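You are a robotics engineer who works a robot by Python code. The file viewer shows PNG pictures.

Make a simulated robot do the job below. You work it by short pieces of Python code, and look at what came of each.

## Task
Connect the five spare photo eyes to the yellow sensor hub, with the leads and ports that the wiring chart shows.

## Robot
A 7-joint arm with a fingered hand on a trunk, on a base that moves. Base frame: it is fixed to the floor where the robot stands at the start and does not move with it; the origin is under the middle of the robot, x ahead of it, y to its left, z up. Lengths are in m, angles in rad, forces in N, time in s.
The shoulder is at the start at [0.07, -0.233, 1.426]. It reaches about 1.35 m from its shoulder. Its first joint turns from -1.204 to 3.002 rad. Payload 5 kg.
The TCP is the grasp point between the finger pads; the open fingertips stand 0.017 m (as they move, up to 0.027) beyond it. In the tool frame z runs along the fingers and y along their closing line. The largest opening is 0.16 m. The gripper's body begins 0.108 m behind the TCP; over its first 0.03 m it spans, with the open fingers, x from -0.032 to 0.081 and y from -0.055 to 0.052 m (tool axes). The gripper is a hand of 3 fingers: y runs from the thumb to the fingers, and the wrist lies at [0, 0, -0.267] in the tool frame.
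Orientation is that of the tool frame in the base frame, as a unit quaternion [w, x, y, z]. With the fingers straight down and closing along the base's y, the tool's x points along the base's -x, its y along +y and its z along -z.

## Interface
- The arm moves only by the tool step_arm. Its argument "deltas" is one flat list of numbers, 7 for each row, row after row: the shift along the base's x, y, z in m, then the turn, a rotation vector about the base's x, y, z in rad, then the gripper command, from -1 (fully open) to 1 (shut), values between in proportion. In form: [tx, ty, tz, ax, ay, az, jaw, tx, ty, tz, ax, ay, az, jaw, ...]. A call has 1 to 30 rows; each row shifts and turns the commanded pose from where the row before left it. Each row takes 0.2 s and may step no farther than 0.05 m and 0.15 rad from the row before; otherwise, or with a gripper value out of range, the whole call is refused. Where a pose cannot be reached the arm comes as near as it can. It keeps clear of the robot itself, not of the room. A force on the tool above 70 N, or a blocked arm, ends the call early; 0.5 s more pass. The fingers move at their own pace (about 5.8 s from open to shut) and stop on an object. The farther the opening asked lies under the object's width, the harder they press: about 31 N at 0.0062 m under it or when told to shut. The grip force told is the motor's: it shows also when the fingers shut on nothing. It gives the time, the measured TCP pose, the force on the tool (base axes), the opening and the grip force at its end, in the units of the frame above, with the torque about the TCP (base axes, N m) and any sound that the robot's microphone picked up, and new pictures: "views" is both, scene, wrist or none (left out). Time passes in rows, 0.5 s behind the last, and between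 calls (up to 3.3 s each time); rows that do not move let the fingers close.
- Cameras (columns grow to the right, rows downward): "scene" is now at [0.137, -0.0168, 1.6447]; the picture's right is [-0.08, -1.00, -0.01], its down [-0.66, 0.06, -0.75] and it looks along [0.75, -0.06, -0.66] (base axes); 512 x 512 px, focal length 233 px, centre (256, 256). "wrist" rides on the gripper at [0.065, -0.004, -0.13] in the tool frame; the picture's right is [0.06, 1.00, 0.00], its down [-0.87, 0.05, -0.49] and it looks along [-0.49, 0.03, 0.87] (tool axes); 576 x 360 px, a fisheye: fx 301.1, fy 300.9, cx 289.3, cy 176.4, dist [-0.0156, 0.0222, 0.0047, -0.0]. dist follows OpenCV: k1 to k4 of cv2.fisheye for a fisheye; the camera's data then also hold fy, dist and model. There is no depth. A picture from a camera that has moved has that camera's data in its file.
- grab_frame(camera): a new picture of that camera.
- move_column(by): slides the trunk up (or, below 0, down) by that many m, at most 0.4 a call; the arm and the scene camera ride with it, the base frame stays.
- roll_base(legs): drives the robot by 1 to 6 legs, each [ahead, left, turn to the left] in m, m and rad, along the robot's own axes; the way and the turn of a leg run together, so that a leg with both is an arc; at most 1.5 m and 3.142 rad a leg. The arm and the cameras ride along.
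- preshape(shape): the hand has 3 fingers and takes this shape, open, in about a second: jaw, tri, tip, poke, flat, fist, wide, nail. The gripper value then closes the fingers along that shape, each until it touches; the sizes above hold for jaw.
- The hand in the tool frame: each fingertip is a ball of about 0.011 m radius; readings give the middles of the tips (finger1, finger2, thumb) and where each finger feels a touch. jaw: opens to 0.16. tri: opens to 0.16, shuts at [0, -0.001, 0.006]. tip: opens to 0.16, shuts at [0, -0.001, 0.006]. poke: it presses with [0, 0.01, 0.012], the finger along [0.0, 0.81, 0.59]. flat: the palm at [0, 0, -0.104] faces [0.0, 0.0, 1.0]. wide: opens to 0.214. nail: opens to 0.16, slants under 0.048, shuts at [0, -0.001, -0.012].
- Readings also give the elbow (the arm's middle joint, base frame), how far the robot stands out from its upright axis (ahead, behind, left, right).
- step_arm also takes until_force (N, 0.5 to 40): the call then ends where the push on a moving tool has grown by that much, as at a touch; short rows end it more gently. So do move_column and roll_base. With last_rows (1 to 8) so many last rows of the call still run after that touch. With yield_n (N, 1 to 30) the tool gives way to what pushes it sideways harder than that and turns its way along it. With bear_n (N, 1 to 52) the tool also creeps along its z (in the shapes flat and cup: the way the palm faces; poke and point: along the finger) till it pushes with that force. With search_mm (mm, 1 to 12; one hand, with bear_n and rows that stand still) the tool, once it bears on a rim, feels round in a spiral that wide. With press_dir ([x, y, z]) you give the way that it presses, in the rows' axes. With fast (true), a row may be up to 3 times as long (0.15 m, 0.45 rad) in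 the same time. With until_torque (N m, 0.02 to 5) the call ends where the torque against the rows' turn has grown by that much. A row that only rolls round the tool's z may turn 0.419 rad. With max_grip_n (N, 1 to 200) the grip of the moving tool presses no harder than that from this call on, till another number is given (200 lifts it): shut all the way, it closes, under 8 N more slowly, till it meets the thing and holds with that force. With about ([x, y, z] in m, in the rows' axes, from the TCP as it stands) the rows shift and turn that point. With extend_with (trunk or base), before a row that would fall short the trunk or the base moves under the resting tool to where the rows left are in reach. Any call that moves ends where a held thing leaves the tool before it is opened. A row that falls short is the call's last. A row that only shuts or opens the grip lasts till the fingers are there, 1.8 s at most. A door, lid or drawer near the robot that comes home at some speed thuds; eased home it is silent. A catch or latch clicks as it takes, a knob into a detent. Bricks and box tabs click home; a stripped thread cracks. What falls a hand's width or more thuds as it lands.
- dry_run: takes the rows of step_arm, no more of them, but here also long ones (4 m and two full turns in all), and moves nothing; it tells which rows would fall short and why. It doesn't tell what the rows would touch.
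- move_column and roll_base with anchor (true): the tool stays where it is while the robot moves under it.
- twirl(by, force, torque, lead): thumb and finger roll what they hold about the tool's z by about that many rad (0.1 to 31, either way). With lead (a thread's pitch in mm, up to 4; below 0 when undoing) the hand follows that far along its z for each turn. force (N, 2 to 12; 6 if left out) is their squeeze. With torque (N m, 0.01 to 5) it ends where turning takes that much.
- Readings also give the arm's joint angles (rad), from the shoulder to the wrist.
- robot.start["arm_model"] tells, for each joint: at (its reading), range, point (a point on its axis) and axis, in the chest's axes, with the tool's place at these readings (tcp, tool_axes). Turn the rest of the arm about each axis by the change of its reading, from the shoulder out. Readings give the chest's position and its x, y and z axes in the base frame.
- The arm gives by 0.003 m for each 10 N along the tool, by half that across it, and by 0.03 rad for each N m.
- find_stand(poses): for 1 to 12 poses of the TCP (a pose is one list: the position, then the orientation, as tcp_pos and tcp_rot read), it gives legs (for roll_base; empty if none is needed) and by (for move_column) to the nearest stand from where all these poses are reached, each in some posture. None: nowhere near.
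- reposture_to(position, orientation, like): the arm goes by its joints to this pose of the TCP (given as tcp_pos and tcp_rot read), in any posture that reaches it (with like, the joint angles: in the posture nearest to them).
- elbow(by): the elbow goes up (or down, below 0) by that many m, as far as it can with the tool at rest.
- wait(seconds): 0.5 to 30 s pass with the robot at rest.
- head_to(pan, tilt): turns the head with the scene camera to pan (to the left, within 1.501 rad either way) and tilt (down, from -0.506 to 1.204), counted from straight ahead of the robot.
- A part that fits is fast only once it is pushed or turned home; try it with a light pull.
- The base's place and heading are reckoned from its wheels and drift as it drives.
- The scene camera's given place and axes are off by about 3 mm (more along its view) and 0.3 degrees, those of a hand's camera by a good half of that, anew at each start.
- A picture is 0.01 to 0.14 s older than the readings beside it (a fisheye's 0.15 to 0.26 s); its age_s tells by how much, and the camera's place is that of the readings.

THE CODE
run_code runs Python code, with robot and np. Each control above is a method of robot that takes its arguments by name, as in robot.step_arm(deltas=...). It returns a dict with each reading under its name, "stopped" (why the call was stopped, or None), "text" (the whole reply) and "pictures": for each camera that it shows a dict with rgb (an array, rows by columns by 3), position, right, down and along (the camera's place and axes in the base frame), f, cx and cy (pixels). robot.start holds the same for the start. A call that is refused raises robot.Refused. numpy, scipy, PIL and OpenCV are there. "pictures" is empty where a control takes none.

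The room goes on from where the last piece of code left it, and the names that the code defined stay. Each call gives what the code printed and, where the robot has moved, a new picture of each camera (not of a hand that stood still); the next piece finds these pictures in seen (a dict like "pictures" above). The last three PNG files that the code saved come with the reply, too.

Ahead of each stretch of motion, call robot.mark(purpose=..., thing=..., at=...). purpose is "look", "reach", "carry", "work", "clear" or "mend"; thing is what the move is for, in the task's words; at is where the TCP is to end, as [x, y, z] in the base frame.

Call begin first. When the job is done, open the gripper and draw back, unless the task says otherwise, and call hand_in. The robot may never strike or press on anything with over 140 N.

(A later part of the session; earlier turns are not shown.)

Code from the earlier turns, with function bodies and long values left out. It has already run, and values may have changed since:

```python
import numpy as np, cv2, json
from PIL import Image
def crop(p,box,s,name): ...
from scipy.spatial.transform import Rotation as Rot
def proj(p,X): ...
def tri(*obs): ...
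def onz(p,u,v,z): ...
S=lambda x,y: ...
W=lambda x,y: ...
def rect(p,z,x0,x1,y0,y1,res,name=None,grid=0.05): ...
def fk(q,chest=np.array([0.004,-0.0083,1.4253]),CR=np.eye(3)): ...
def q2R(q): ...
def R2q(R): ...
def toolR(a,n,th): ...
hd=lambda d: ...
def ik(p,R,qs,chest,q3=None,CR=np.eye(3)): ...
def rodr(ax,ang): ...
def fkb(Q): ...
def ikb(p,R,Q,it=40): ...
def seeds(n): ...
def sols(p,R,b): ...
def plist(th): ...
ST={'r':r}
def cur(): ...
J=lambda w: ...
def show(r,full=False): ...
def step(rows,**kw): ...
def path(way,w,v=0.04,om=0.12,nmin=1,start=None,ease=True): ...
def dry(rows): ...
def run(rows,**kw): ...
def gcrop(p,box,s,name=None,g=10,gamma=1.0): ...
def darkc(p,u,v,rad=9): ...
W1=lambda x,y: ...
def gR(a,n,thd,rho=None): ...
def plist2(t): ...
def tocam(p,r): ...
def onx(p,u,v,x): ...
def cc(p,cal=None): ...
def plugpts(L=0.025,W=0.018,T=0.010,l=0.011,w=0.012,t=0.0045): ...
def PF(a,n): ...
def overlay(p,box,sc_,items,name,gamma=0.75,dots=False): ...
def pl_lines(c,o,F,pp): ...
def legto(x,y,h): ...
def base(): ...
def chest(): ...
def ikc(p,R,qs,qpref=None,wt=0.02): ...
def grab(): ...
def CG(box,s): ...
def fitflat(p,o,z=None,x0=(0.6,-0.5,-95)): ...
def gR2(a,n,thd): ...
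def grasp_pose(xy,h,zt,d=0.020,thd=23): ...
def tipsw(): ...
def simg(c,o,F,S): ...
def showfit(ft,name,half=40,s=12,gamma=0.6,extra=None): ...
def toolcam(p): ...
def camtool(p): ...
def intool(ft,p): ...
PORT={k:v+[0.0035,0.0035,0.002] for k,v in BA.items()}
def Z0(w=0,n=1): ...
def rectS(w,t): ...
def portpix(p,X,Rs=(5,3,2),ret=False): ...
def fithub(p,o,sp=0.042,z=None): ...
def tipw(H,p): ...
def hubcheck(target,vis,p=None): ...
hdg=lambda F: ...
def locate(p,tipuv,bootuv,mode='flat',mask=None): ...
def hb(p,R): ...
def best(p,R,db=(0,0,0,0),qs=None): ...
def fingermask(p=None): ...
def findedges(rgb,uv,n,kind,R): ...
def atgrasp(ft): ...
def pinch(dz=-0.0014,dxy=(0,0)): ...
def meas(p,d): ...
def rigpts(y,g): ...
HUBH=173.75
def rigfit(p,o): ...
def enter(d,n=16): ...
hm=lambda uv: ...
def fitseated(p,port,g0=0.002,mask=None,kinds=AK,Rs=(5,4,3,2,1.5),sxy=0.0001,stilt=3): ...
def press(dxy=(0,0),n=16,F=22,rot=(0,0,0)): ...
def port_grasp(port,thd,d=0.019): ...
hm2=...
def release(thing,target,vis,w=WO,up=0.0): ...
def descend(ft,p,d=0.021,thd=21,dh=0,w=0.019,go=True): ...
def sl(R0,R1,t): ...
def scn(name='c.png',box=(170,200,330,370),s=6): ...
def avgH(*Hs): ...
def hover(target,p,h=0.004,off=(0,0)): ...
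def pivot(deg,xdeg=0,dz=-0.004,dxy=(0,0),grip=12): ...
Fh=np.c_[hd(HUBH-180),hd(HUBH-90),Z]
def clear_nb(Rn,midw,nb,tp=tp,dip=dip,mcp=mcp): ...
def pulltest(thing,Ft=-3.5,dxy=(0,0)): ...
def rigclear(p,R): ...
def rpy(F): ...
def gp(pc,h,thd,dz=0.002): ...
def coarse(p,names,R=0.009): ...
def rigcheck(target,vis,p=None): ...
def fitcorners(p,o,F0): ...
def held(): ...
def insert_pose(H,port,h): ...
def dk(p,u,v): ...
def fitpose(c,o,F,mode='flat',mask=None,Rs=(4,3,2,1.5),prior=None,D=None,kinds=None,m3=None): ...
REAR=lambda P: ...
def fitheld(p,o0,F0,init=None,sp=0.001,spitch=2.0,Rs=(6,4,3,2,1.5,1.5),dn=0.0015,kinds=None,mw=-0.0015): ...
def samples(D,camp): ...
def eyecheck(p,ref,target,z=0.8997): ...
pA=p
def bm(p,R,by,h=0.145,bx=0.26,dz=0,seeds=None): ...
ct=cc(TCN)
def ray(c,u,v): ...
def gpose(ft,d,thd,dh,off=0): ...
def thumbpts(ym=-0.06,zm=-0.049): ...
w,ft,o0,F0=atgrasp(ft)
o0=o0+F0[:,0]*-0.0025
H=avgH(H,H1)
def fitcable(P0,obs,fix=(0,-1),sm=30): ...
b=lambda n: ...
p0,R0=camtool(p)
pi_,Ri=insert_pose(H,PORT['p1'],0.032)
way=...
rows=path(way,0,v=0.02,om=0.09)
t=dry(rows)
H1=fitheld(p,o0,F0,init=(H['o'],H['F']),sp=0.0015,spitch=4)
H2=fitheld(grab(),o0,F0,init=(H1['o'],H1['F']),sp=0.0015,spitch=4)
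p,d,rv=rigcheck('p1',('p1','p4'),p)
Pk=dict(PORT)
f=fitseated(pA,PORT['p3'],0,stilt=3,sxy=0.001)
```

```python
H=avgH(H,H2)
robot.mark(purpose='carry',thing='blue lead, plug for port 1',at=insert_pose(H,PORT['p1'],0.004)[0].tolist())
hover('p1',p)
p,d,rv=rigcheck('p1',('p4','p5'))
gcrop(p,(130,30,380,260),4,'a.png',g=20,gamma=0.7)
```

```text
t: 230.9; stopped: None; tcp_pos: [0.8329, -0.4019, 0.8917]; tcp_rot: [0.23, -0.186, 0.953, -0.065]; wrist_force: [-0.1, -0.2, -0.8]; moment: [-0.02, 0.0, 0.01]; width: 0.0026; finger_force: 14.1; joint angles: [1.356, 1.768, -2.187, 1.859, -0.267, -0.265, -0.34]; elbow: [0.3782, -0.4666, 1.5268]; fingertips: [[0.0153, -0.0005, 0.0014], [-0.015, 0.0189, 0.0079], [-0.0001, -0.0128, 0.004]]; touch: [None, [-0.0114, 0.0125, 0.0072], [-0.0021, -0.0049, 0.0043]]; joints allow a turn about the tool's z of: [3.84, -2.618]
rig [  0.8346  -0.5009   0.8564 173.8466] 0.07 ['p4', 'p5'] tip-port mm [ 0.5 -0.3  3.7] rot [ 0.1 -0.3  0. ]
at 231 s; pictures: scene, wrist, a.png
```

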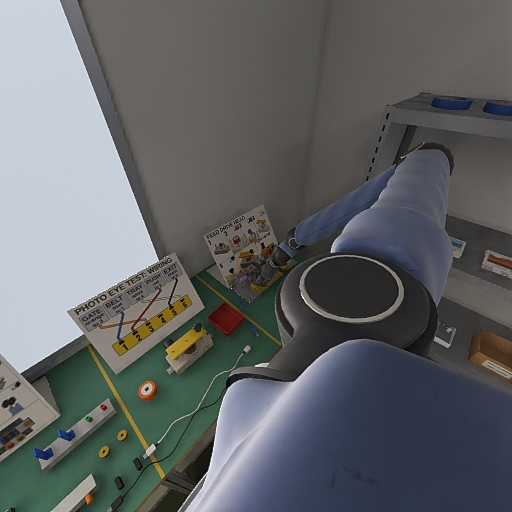

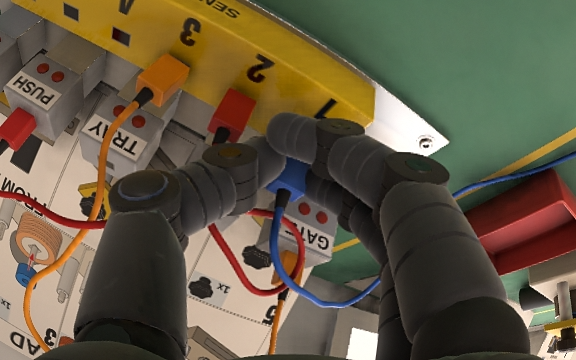

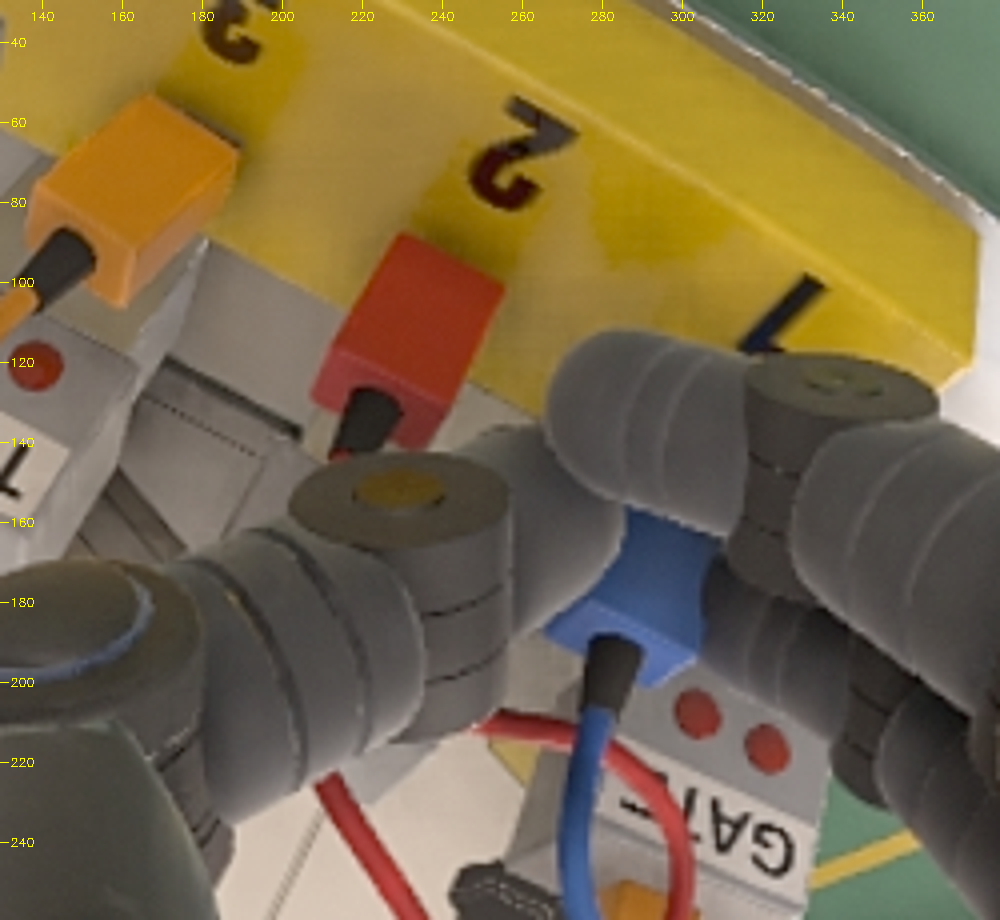

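```python
robot.mark(purpose='work',thing='blue lead, plug into port 1',at=insert_pose(H,PORT['p1'],-0.012)[0].tolist())
enter(d*0.5)
p,d,rv=rigcheck('p1',('p4','p5'));print((1e3*(tipsw()-PORT['p1'])@Fh).round(1))
f=fitseated(p,PORT['p1'],0.005,mask=hm2,stilt=6);showfit(f,'b.png')
gcrop(p,(130,30,380,260),4,'a.png',g=20,gamma=0.7)
```

```text
t: 234.0; stopped: stopped in row 12: the force on the tool changed by as much as was asked; the commanded pose now lies on the row's line, as far along as the tool got; tcp_pos: [0.8338, -0.4016, 0.8845]; tcp_rot: [0.232, -0.187, 0.953, -0.064]; wrist_force: [-0.1, 2.4, -0.9]; moment: [0.06, 0.0, -0.02]; width: 0.0027; finger_force: 30.8; joint angles: [1.272, 1.742, -2.143, 1.847, -0.225, -0.26, -0.326]; elbow: [0.3962, -0.4652, 1.5306]; fingertips: [[0.0153, -0.0033, 0.0011], [-0.015, 0.0189, 0.0079], [-0.0007, -0.0111, 0.0039]]; touch: [None, [-0.0118, 0.013, 0.0072], [-0.0014, -0.004, 0.0041]]; joints allow a turn about the tool's z of: [3.84, -2.618]; stopped in row 12: the force on the tool changed by as much as was asked; the commanded pose now lies on the row's line, as far along as the tool got
rig [  0.8342  -0.4997   0.8563 173.7965] 0.03 ['p4', 'p5'] tip-port mm [ 1.6 -0.1 -4.7] rot [ 0.2 -0.3  0.1]
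[[-21.  -17.7  21.6]
 [ -3.7  16.3  23.6]
 [ -3.9 -16.9  27.4]]
gap mm 8.5 pinch off xy [-0.7  0.5] roll,pitch,yaw [ 3.1  1.6 -1.1] rms 0.58 56
at 234 s; pictures: scene, wrist, b.png, a.png
```

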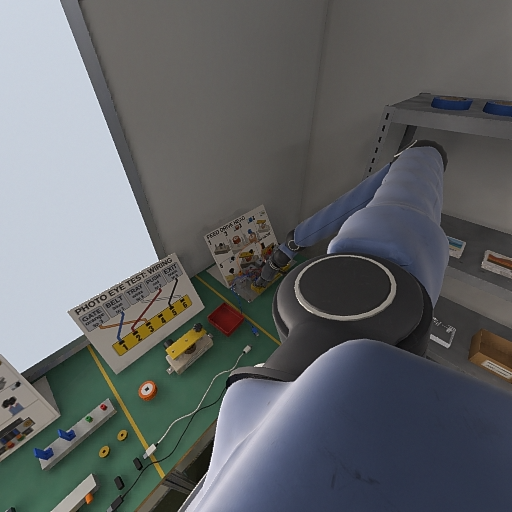

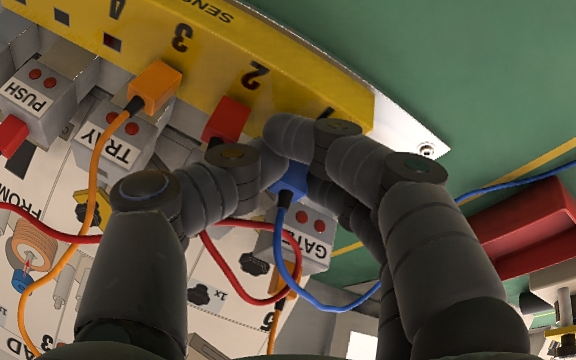

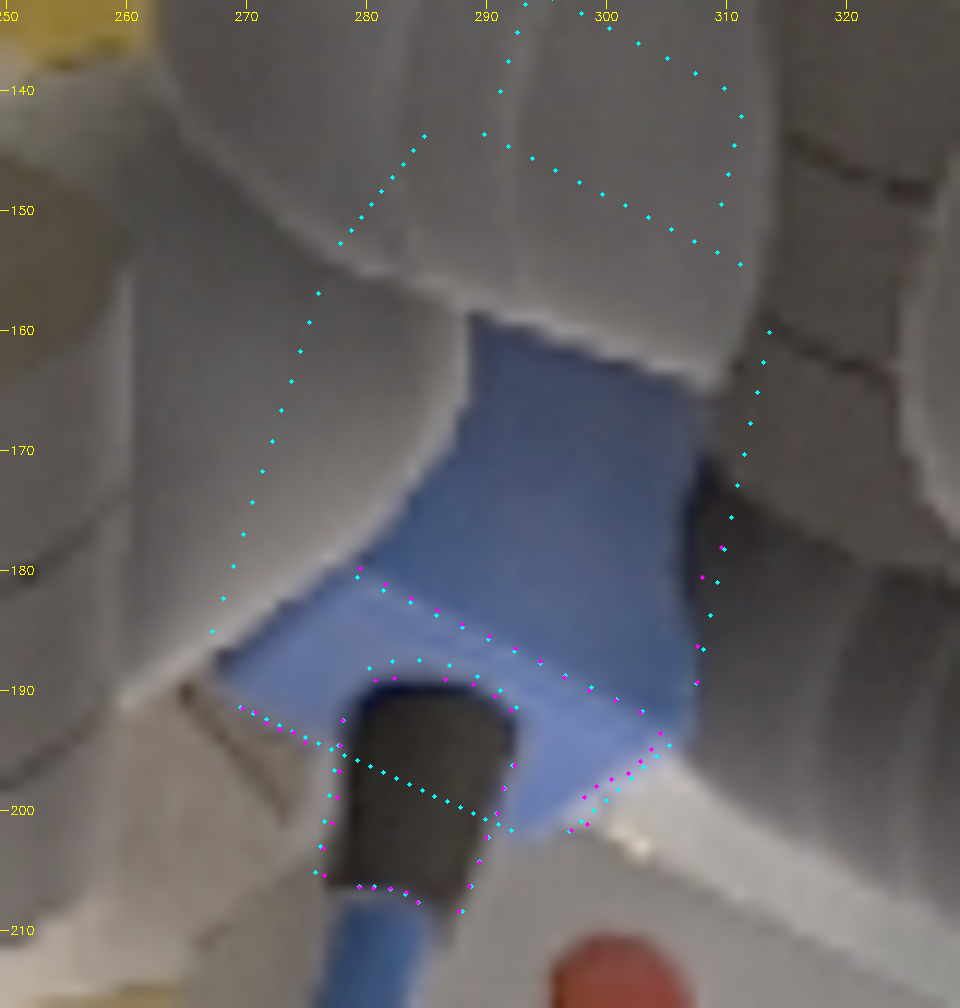

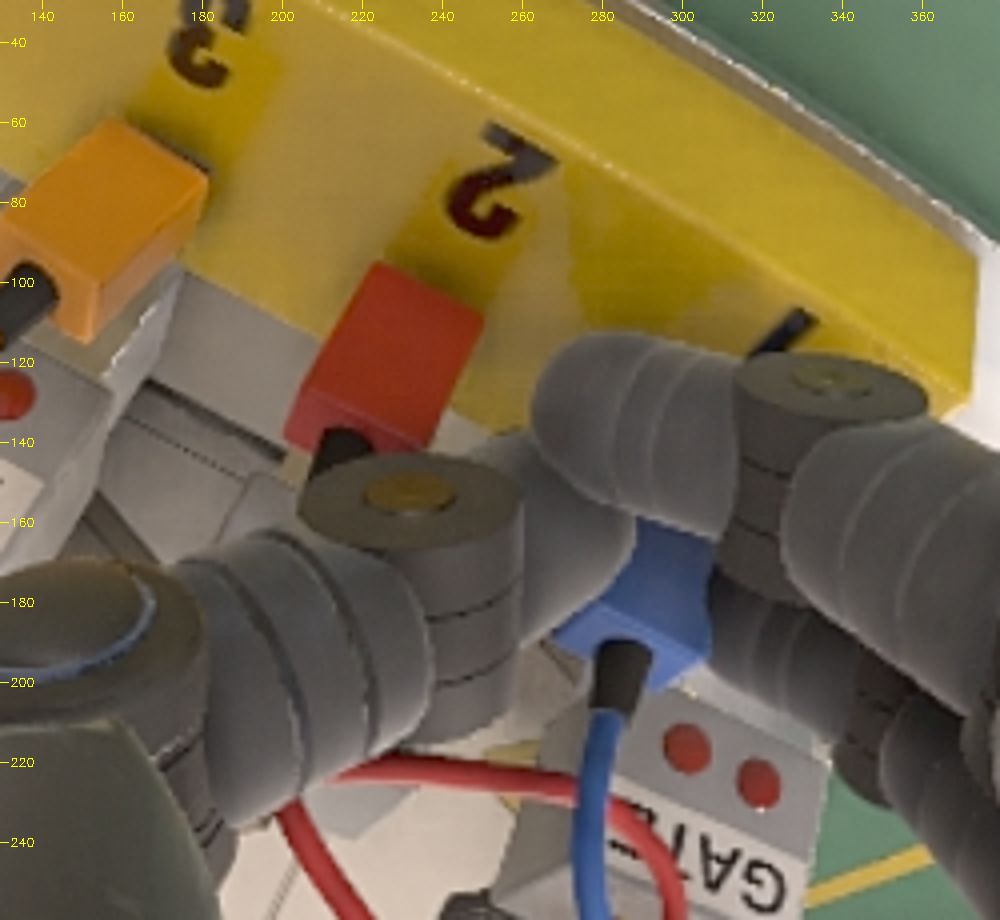

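```python
for uv in ((231.5,153.5),):
    o_,a=ray(ct,*uv);print([(o_+a*(xx-o_[0])/a[0]).round(4) for xx in (0.010,0.0115,0.013)])
def cyl(c,r,hl,n=48): return np.array([[x,c[0]+r*np.cos(t),c[1]+r*np.sin(t)] for x in np.linspace(-hl,hl,9) for t in np.linspace(0,6.28,n)])
o_,a=ray(ct,231.5,154);cD=(o_+a*(0.0115-o_[0])/a[0])[1:]
TD=cyl(cD,0.0112,0.0115)
im=gcrop(p,(180,120,300,240),8,gamma=0.7)
for uv in proj(ct,np.r_[TD[:48],TD[-48:]]): cv2.circle(im,tuple(int(x) for x in (uv-[180,120]+.5)*8),2,(0,255,255),-1)
Image.fromarray(im).save('a.png')
def nbclear(X,port):
    U=(X-port)@Fh
    body=np.linalg.norm(np.maximum(abs(U-[0,0,0.013])-[0.0064,0.009,0.013],0),axis=1)
    boot=np.hypot(np.hypot(U[:,0],U[:,1]),np.maximum(U[:,2]-0.035,0))-0.0035
    return round(1e3*body.min(),1),round(1e3*boot.min(),1)
t0,Rt=camtool(p);tp=np.array(ST['r']['fingertips']);cp=(tp[1]+tp[2])/2
for up in (0,5,10):
  for xd in (0,-4,-8):
    Q=Rot.from_rotvec(np.radians(up)*hd(HUBH-90)+np.radians(xd)*hd(HUBH-180)).as_matrix()
    Wd=lambda X:t0+Rt@cp+(X-cp)@(Q@Rt).T+[0,0,-0.0110]
    print(up,xd,nbclear(Wd(TD),PORT['p2']),(1e3*(Wd(tp)-PORT['p1'])[:,2]).round(1))
```

```text
[array([ 0.01  , -0.0247, -0.0122]), array([ 0.0115, -0.0241, -0.0154]), array([ 0.013 , -0.0236, -0.0185])]
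0 0 (np.float64(0.0), np.float64(1.4)) [ 9.6 11.6 15.4]
0 -4 (np.float64(0.9), np.float64(3.0)) [10.8 10.4 16.5]
0 -8 (np.float64(2.9), np.float64(4.4)) [12.   9.3 17.7]
5 0 (np.float64(0.0), np.float64(0.4)) [11.1 11.6 15.4]
5 -4 (np.float64(0.6), np.float64(1.8)) [12.3 10.4 16.5]
5 -8 (np.float64(2.8), np.float64(3.5)) [13.5  9.3 17.7]
10 0 (np.float64(0.0), np.float64(-0.5)) [12.6 11.6 15.4]
10 -4 (np.float64(0.7), np.float64(0.9)) [13.8 10.5 16.5]
10 -8 (np.float64(2.2), np.float64(2.4)) [15.   9.3 17.7]
at 234 s; pictures: a.png
```

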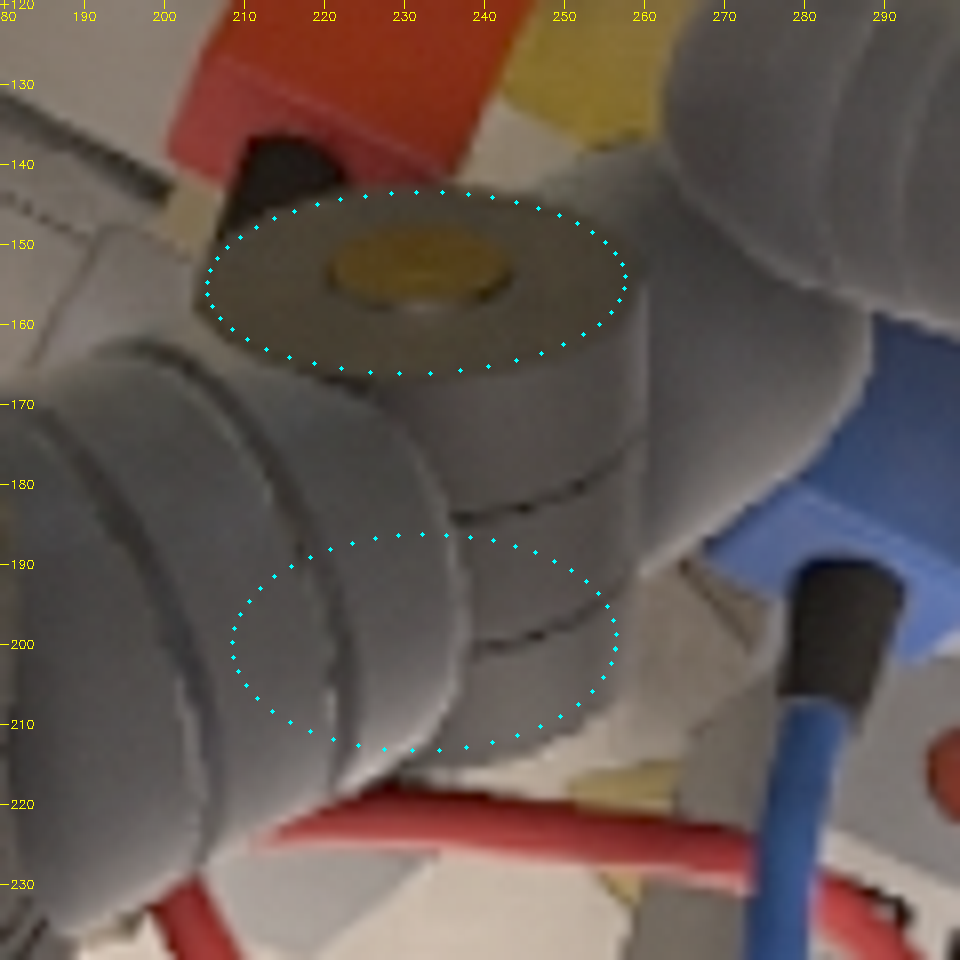

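```python
r=step([[0,0.0003,-0.001,0,0,0,1]]+[[0,0,-0.001,0,0,0,1]]*8,until_force=11);show(r)
p,d,rv=rigcheck('p1',('p4','p5'));print((1e3*(tipsw()-PORT['p1'])@Fh).round(1))
f=fitseated(p,PORT['p1'],0.004,mask=hm2,stilt=6);showfit(f,'b.png')
```

```text
t: 236.5; stopped: stopped in row 9: the force on the tool changed by as much as was asked; the commanded pose now lies on the row's line, as far along as the tool got; tcp_pos: [0.8339, -0.402, 0.8797]; tcp_rot: [0.235, -0.186, 0.952, -0.064]; wrist_force: [-0.4, 0.3, 1.4]; moment: [0.09, 0.02, 0.02]; width: 0.0025; finger_force: 30.7; joint angles: [1.264, 1.735, -2.149, 1.838, -0.202, -0.255, -0.326]; elbow: [0.397, -0.465, 1.5297]; fingertips: [[0.0153, -0.0033, 0.0011], [-0.015, 0.0189, 0.0079], [-0.0005, -0.0109, 0.003]]; touch: [None, [-0.0123, 0.013, 0.0069], [-0.0009, -0.0034, 0.004]]; joints allow a turn about the tool's z of: [3.316, -2.618]; stopped in row 9: the force on the tool changed by as much as was asked; the commanded pose now lies on the row's line, as far along as the tool got
rig [  0.8341  -0.4999   0.857  173.8541] 0.12 ['p4', 'p5'] tip-port mm [ 2.4 -0.3 -9.1] rot [ 0.3 -0.7  0.1]
[[-20.6 -17.8  16. ]
 [ -3.3  16.2  18.2]
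 [ -4.3 -17.   22.6]]
gap mm 2.9 pinch off xy [1.4 1.2] roll,pitch,yaw [ 7.5 -3.2 -3.3] rms 0.5 54
at 236 s; pictures: scene, wrist, b.png
```

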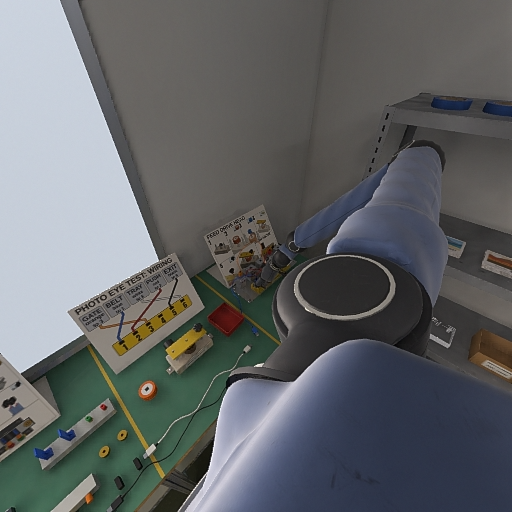

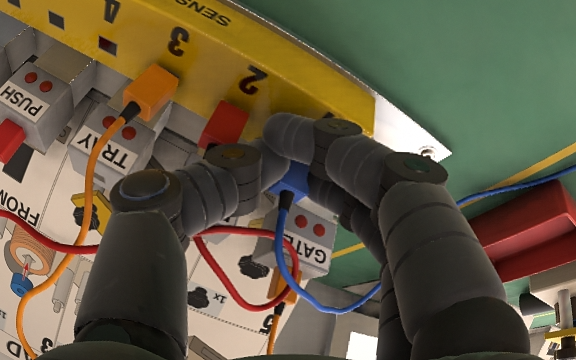

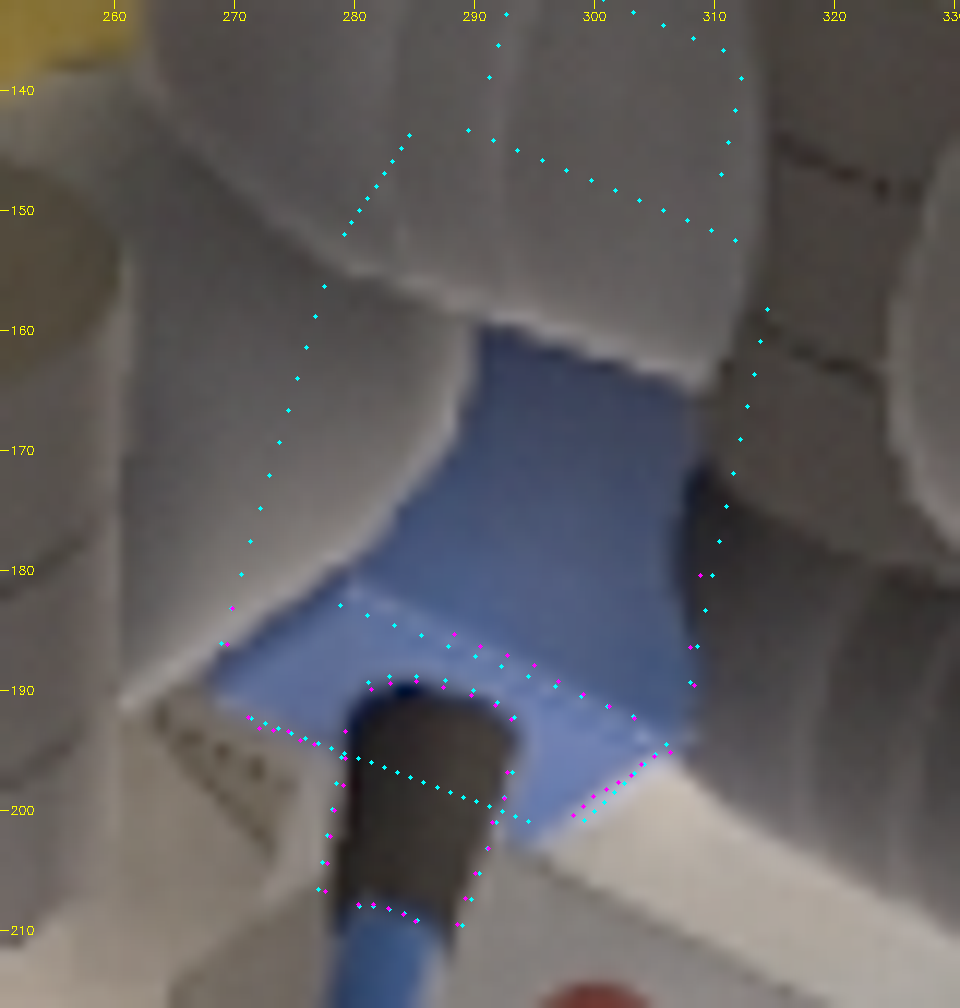

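```python
p0,R0=cur();tp=np.array(ST['r']['fingertips']);ab=R0@((tp[1]+tp[2])/2)
rv=np.radians(6)*hd(HUBH-90)+np.radians(-3)*hd(HUBH-180);j=J(0.015)
r=step([[0,0,0.0005,*(rv/2),j],[0,0,0,0,0,0,j],[0.0005,0,0.003,*(rv/2),j],[0,0,0,0,0,0,j]],about=ab.tolist());show(r)
p,d,rv=rigcheck('p1',('p4','p5'));print((1e3*(tipsw()-PORT['p1'])@Fh).round(1))
f=fitseated(p,PORT['p1'],0.003,mask=fingermask(),stilt=6);showfit(f,'b.png')
o0,F0=intool(f,p);print((1e3*(np.array(ST['r']['fingertips'])-o0)@F0).round(1))
```

```text
t: 237.7; stopped: None; tcp_pos: [0.8332, -0.4009, 0.8833]; tcp_rot: [0.173, -0.194, 0.963, -0.077]; wrist_force: [-0.6, 4.3, -1.0]; moment: [0.03, -0.06, -0.04]; width: 0.0173; finger_force: 0.0; joint angles: [1.274, 1.709, -2.077, 1.845, -0.417, -0.307, -0.272]; elbow: [0.4132, -0.4636, 1.5275]; fingertips: [[0.0147, 0.017, 0.0065], [-0.0144, 0.0179, 0.0061], [-0.0004, -0.0205, 0.0058]]; touch: [None, [-0.01, 0.0097, 0.0063], [0.007, -0.0315, 0.0045]]; joints allow a turn about the tool's z of: [3.316, -2.618]
rig [  0.8346  -0.5001   0.8562 173.8379] 0.07 ['p4', 'p5'] tip-port mm [-2.3  0.3 -6.4] rot [-2.5  6.  -0.1]
[[-29.2   0.8  12.9]
 [ -6.   15.9  21.9]
 [ -0.5 -24.4  26.2]]
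gap mm 4.8 pinch off xy [-0.2 -0.8] roll,pitch,yaw [-1.3  0.6  1.8] rms 0.49 72
[[ -8.3   1.7  29.5]
 [-16.7  17.5   6.6]
 [-22.1 -22.5   0.2]]
at 238 s; pictures: scene, wrist, b.png
```

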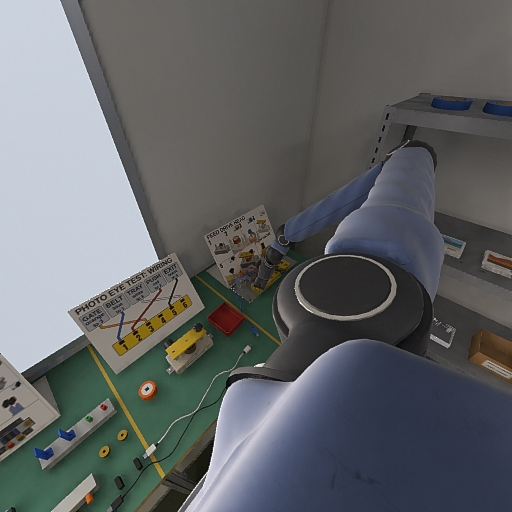

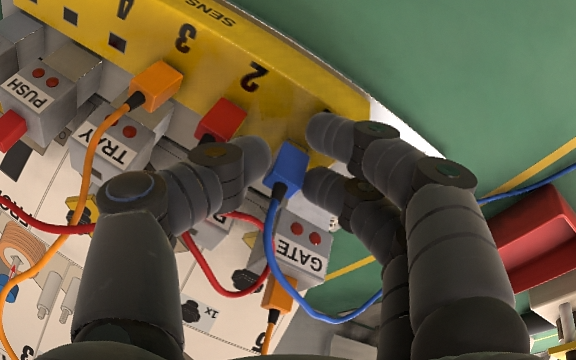

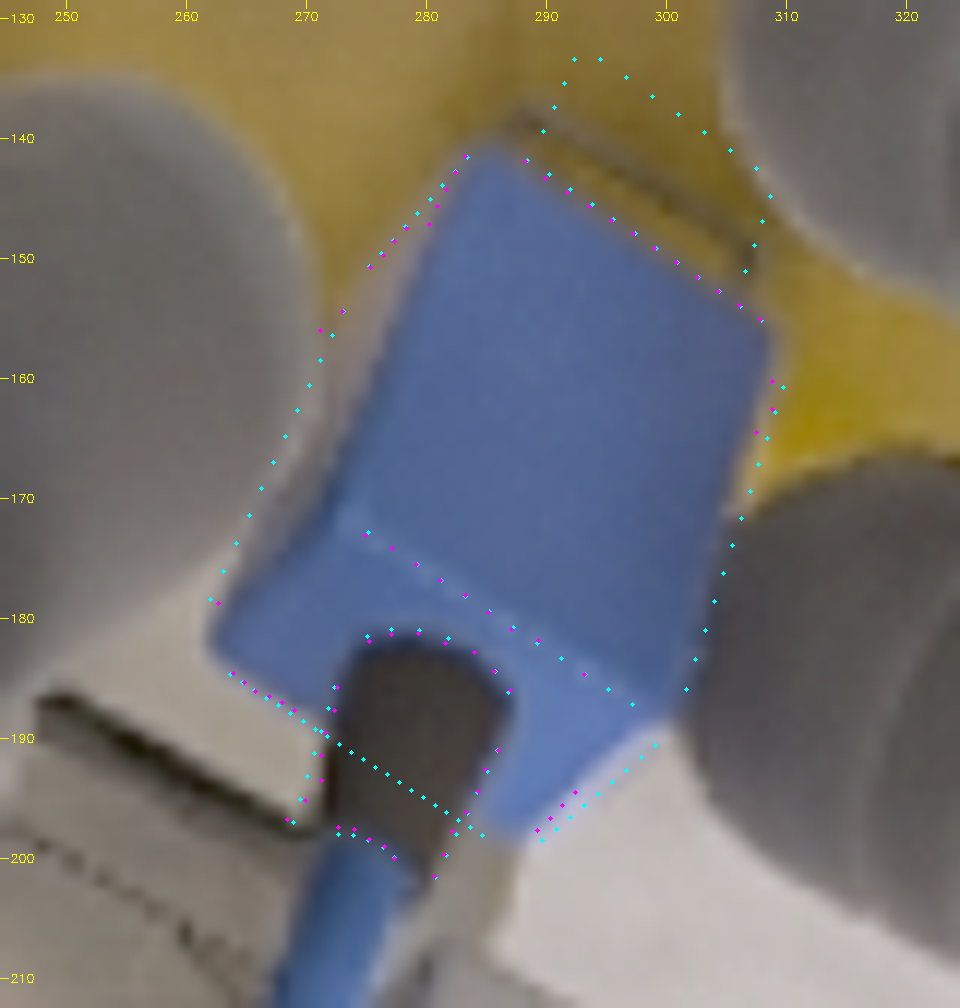

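```python
r=step([[0,0,0.0005,0,0,0,1],[0,0,0,0,0,0,1]],max_grip_n=200);show(r)
p,d,rv=rigcheck('p1',('p4','p5'));print((1e3*(tipsw()-PORT['p1'])@Fh).round(1))
f=fitseated(p,PORT['p1'],0.005,mask=hm2,stilt=6);showfit(f,'a.png')
if held() and np.linalg.norm(f['off'])<0.003:
    r=press(-0.7*f['off'],n=16,F=22)
    p,d,rv=rigcheck('p1',('p4','p5'));print((1e3*(tipsw()-PORT['p1'])@Fh).round(1))
    f=fitseated(p,PORT['p1'],0.0,mask=hm2,stilt=4);showfit(f,'b.png')
```

```text
t: 239.4; stopped: None; tcp_pos: [0.8334, -0.4016, 0.885]; tcp_rot: [0.175, -0.195, 0.962, -0.076]; wrist_force: [1.3, -0.8, 0.3]; moment: [0.05, 0.01, 0.0]; width: 0.0057; finger_force: 31.5; joint angles: [1.276, 1.712, -2.075, 1.845, -0.419, -0.305, -0.276]; elbow: [0.4113, -0.4672, 1.5302]; fingertips: [[0.0149, -0.0008, 0.0035], [-0.0153, 0.0212, 0.0061], [0.0005, -0.0097, 0.0027]]; touch: [None, [-0.0114, 0.0147, 0.0057], [-0.0006, -0.0027, 0.0032]]; joints allow a turn about the tool's z of: [3.316, -2.618]
rig [  0.834   -0.5013   0.8563 173.8046] 0.04 ['p4', 'p5'] tip-port mm [-1.1 -2.1 -6.3] rot [-2.6  6.1 -0.1]
[[-21.8 -14.1  21.1]
 [ -6.1  19.8  23.2]
 [ -6.4 -14.7  28.1]]
gap mm 3.1 pinch off xy [0.6 1.6] roll,pitch,yaw [-0.8 -0.8 -4.4] rms 0.46 57
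t: 243.0; stopped: stopped in row 15: the force on the tool changed by as much as was asked; the commanded pose now lies on the row's line, as far along as the tool got; tcp_pos: [0.8339, -0.4024, 0.8788]; tcp_rot: [0.179, -0.192, 0.962, -0.073]; wrist_force: [-0.8, 1.8, 4.2]; moment: [0.13, -0.02, 0.02]; width: 0.0061; finger_force: 30.8; joint angles: [1.258, 1.703, -2.079, 1.829, -0.391, -0.29, -0.276]; elbow: [0.4194, -0.465, 1.5279]; fingertips: [[0.0149, -0.0008, 0.0035], [-0.0148, 0.0208, 0.0048], [0.0, -0.0105, 0.0019]]; touch: [None, [-0.0122, 0.0136, 0.0051], [-0.0003, -0.0025, 0.0031]]; joints allow a turn about the tool's z of: [3.316, -2.618]; heard: snap; stopped in row 15: the force on the tool changed by as much as was asked; the commanded pose now lies on the row's line, as far along as the tool got
rig [  0.8347  -0.5006   0.8567 173.8262] 0.07 ['p4', 'p5'] tip-port mm [ -1.3  -2.4 -12.1] rot [-2.   5.6 -0.1]
[[-21.8 -15.6  14.4]
 [ -6.7  17.7  18. ]
 [ -6.  -16.7  22.6]]
gap mm -0.9 pinch off xy [-0.2  1.1] roll,pitch,yaw [-2.   1.2 -3.3] rms 0.43 57
at 243 s; pictures: scene, wrist, a.png, b.png
```

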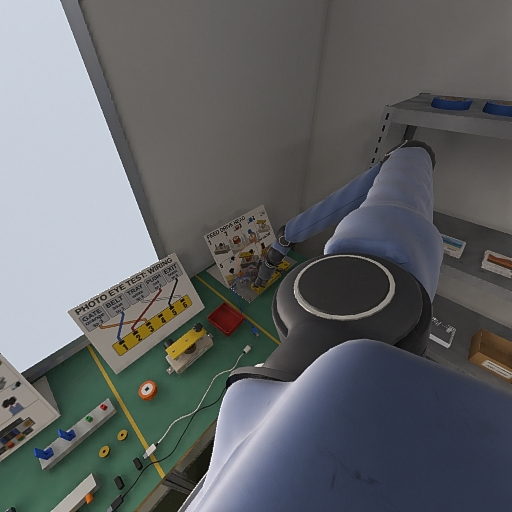

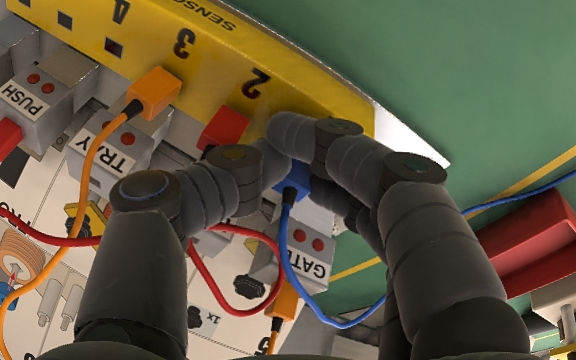

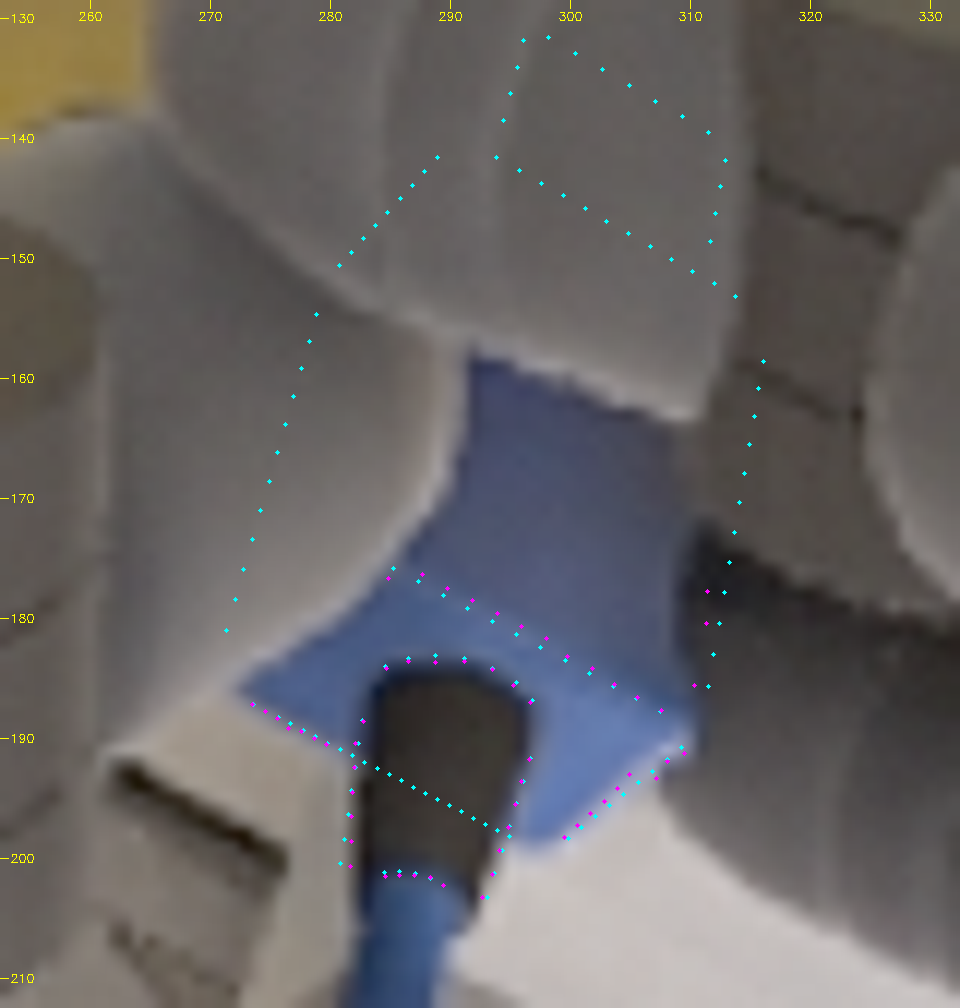

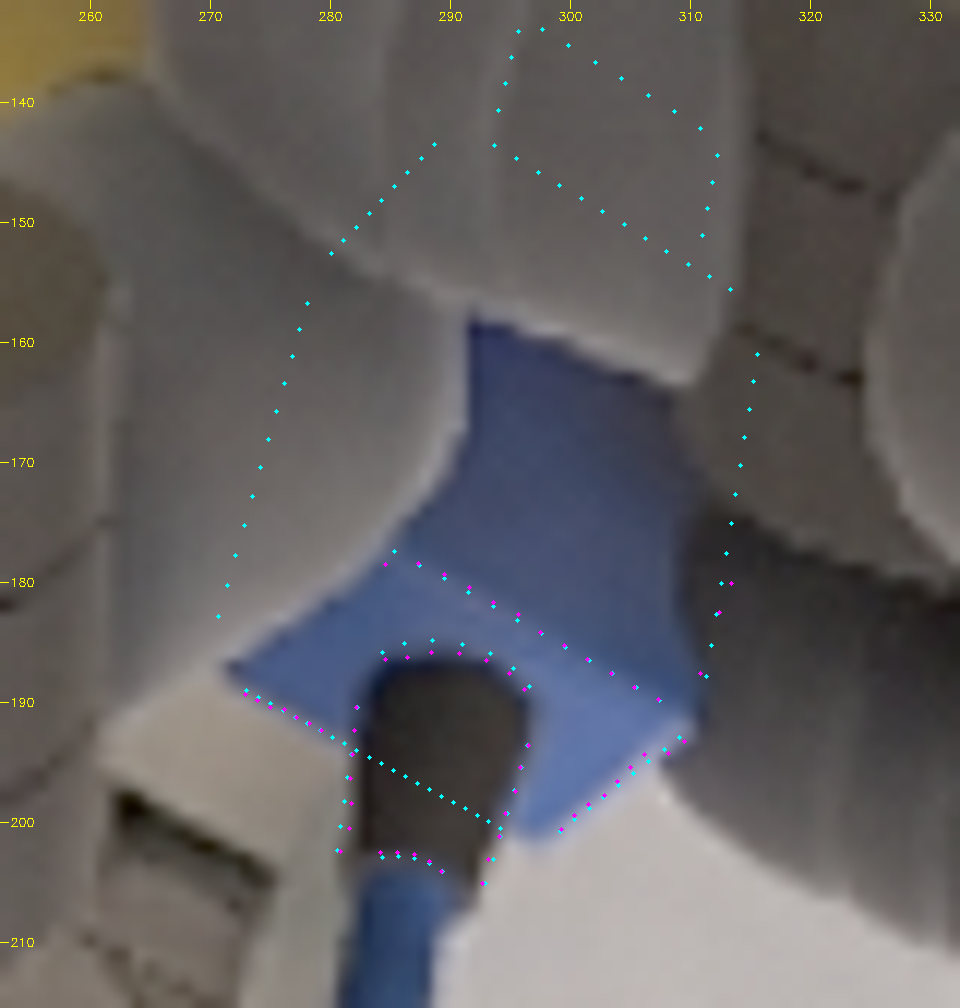

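```python
ok=pulltest('blue lead, plug in port 1');print(ok)
if ok:
    robot.mark(purpose='clear',thing='blue lead, plug in port 1',at=(cur()[0]+[-0.045,0.004,0.02]).tolist())
    r=step([[0,0,0,0,0,0,J(0.015)]]);show(r)
    j=J(0.015)
    r=step([[-0.004,0.001,0.002,0,0,0,j],[-0.01,0.001,0.005,0,0,0,j],[-0.014,0.001,0.006,0,0,0,J(0.02)],[-0.012,-0.004,0.004,0,0,0,J(0.024)],[0,0,0,0,0,0,J(0.024)]]);show(r)
    p,d,rv=rigcheck('p1',('p4','p5'))
    for n in ('p1','p2','p3'): f=fitseated(p,PORT[n],0,stilt=2,mask=fingermask())
    gcrop(p,(70,60,330,280),4,'a.png',g=20,gamma=0.7);sC=scn('c.png',box=(190,220,330,370),s=6)
```

```text
[2.9, 0.0, 0.1] 0.0003 None
[2.9, 1.5, -1.1] 0.0011 None
[2.8, 0.7, -3.9] 0.0015 None
True
t: 246.5; stopped: None; tcp_pos: [0.8333, -0.4007, 0.8814]; tcp_rot: [0.175, -0.194, 0.962, -0.075]; wrist_force: [-1.3, 4.6, 4.4]; moment: [-0.03, 0.04, 0.02]; width: 0.0148; finger_force: 0.1; joint angles: [1.255, 1.705, -2.068, 1.838, -0.403, -0.298, -0.274]; elbow: [0.4137, -0.4617, 1.5275]; mean force: [-0.62, 2.39, 0.95]; fingertips: [[0.0157, 0.0151, 0.005], [-0.0144, 0.0195, 0.0074], [0.0005, -0.0185, 0.0041]]; touch: [[0.0213, 0.0121, 0.0171], [-0.0113, 0.0102, 0.0078], [0.0072, -0.0312, 0.0025]]; joints allow a turn about the tool's z of: [3.316, -2.618]
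t: 247.8; stopped: None; tcp_pos: [0.7934, -0.4035, 0.9002]; tcp_rot: [0.176, -0.194, 0.962, -0.075]; wrist_force: [0.9, -0.6, -0.1]; moment: [-0.03, -0.01, -0.02]; width: 0.0234; finger_force: 0.1; joint angles: [1.23, 1.791, -2.044, 1.909, -0.401, -0.309, -0.307]; elbow: [0.3749, -0.4657, 1.5438]; fingertips: [[0.0153, 0.0222, 0.0056], [-0.0145, 0.0218, 0.0062], [0.0002, -0.0254, 0.0056]]; joints allow a turn about the tool's z of: [3.84, -2.618]
rig [  0.834   -0.4994   0.8562 173.7818] 0.02 ['p4', 'p5'] tip-port mm [-41.4  -3.7  11.1] rot [-2.2  5.7 -0.1]
gap mm 0.1 pinch off xy [ 0.  -0.9] roll,pitch,yaw [3.2 0.1 2.1] rms 0.51 96
gap mm 0.9 pinch off xy [-0.3 -1.5] roll,pitch,yaw [1.9 0.5 3.9] rms 0.12 11
gap mm 1.6 pinch off xy [-0.5 -2.7] roll,pitch,yaw [-1.6  0.5  6.4] rms 0.42 93
at 248 s; pictures: scene, wrist, a.png, c.png
```

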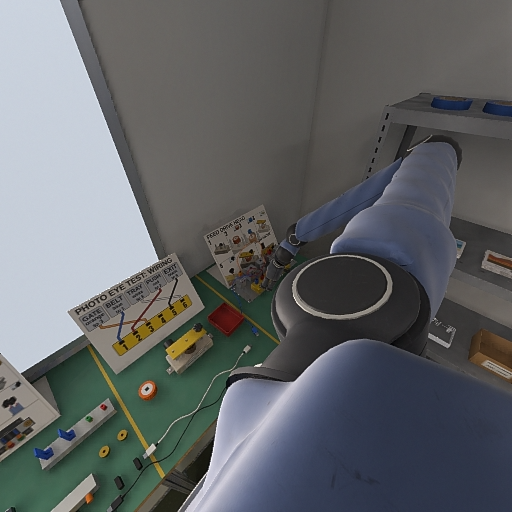

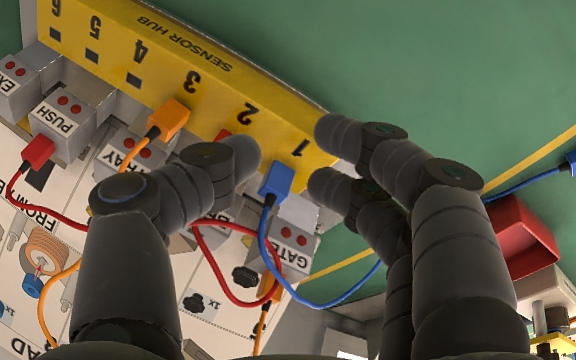

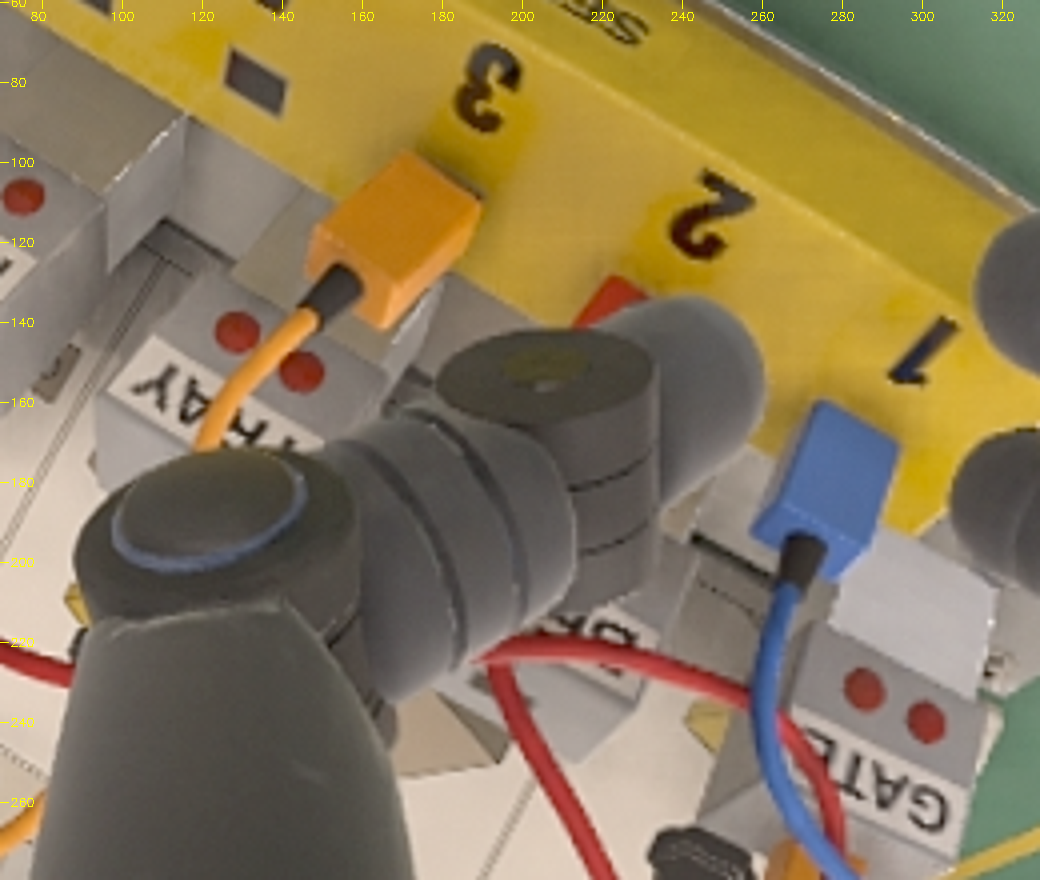

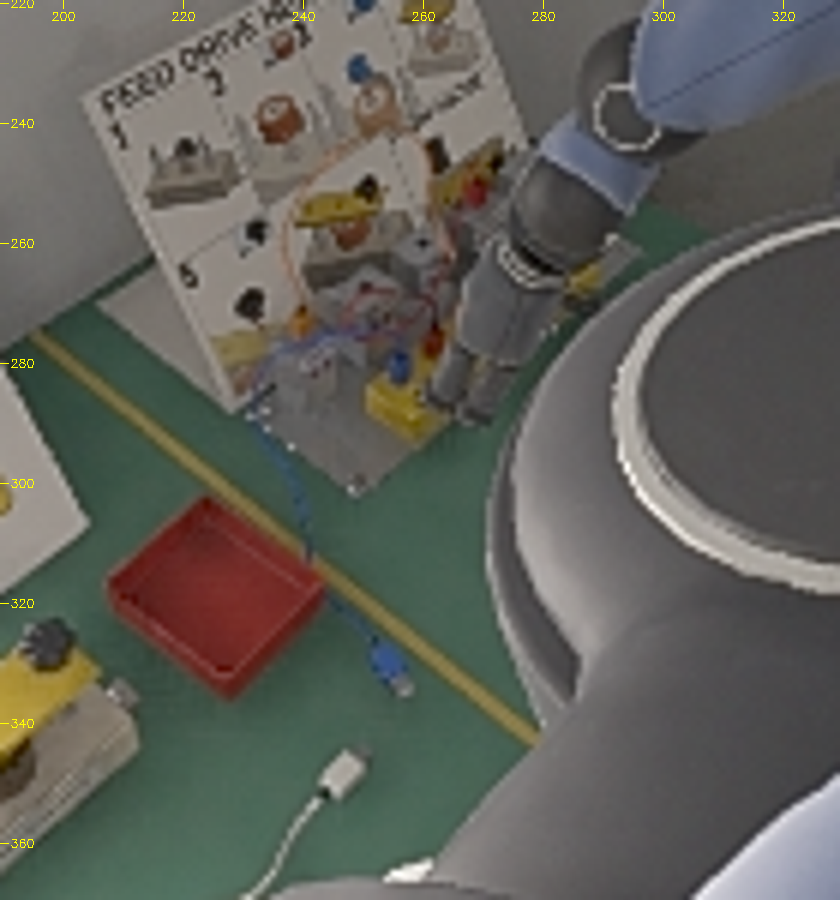

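```python
USED=[1,2]
pg,Rg=port_grasp(PORT['p3'],17,d=0.0225);pg=pg+[0,-0.002,0]
print(rigclear(pg,Rg),(1e3*(pg+np.array([[0.015,0.019,0.006],[-0.015,0.02,0.006],[0,-0.021,0.005]])@Rg.T-PORT['p3'])@Fh).round(1))
rows=path([(pg+[-0.036,0.012,0.011],Rg),(pg+[-0.024,0.002,0.008],Rg)],0.018,v=0.014,start=camtool(p));t=dry(rows);print(t)
robot.mark(purpose='mend',thing='orange lead, cocked plug in port 3',at=pg.tolist())
r=run(np.r_[rows,Z0(0.018)]);show(r)
p,d,rv=rigcheck('p3',('p5','p6'))
for n in ('p1','p2','p3'): f=fitseated(p,PORT[n],0,stilt=2,mask=fingermask())
print((1e3*(tipsw()-PORT['p3'])@Fh).round(1))
gcrop(p,(170,60,430,280),4,'a.png',g=20,gamma=0.7)
```

```text
{'tDIP': 37, 'tMCP': 55, 'tCMC': 102, 'f2DIP': 1, 'f2PIP': 37, 'f2MCP': 86, 'palmA': 106, 'palmB': 99, 'wrist': 212} [[-28.7   7.7  14.6]
 [ -2.2  19.4  22.7]
 [ -1.5 -24.3  22.7]]
every row is in reach
fingertips at the last pose, as now bent (base frame): [[0.784, -0.465, 0.879], [0.812, -0.457, 0.887], [0.809, -0.506, 0.888]]
t: 249.7; stopped: None; tcp_pos: [0.8005, -0.4813, 0.8912]; tcp_rot: [0.14, -0.133, 0.981, -0.02]; wrist_force: [-1.0, 0.7, -0.3]; moment: [0.0, 0.01, -0.03]; width: 0.0168; finger_force: 0.0; joint angles: [1.267, 1.756, -2.032, 1.688, -0.525, -0.049, -0.22]; elbow: [0.3885, -0.4633, 1.537]; fingertips: [[0.0148, 0.0193, 0.0054], [-0.0146, 0.0185, 0.0055], [0.0002, -0.0204, 0.0046]]; joints allow a turn about the tool's z of: [3.316, -2.793]
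rig [  0.8346  -0.4998   0.8555 173.8608] 0.11 ['p5', 'p6'] tip-port mm [-27.6   5.1   0.2] rot [ 4.8 11.  -6.1]
gap mm -0.9 pinch off xy [-0.5  1. ] roll,pitch,yaw [-0.1  1.8 -2.6] rms 0.29 63
gap mm -0.1 pinch off xy [ 0.7 -1.5] roll,pitch,yaw [ 0.8 -2.4  4.1] rms 0.26 23
gap mm 2.0 pinch off xy [-0.4  0.1] roll,pitch,yaw [-4.7  1.1 -0.3] rms 0.53 66
[[-54.5   6.4  25.1]
 [-28.   16.4  33. ]
 [-27.5 -25.3  32.8]]
at 250 s; pictures: scene, wrist, a.png
```

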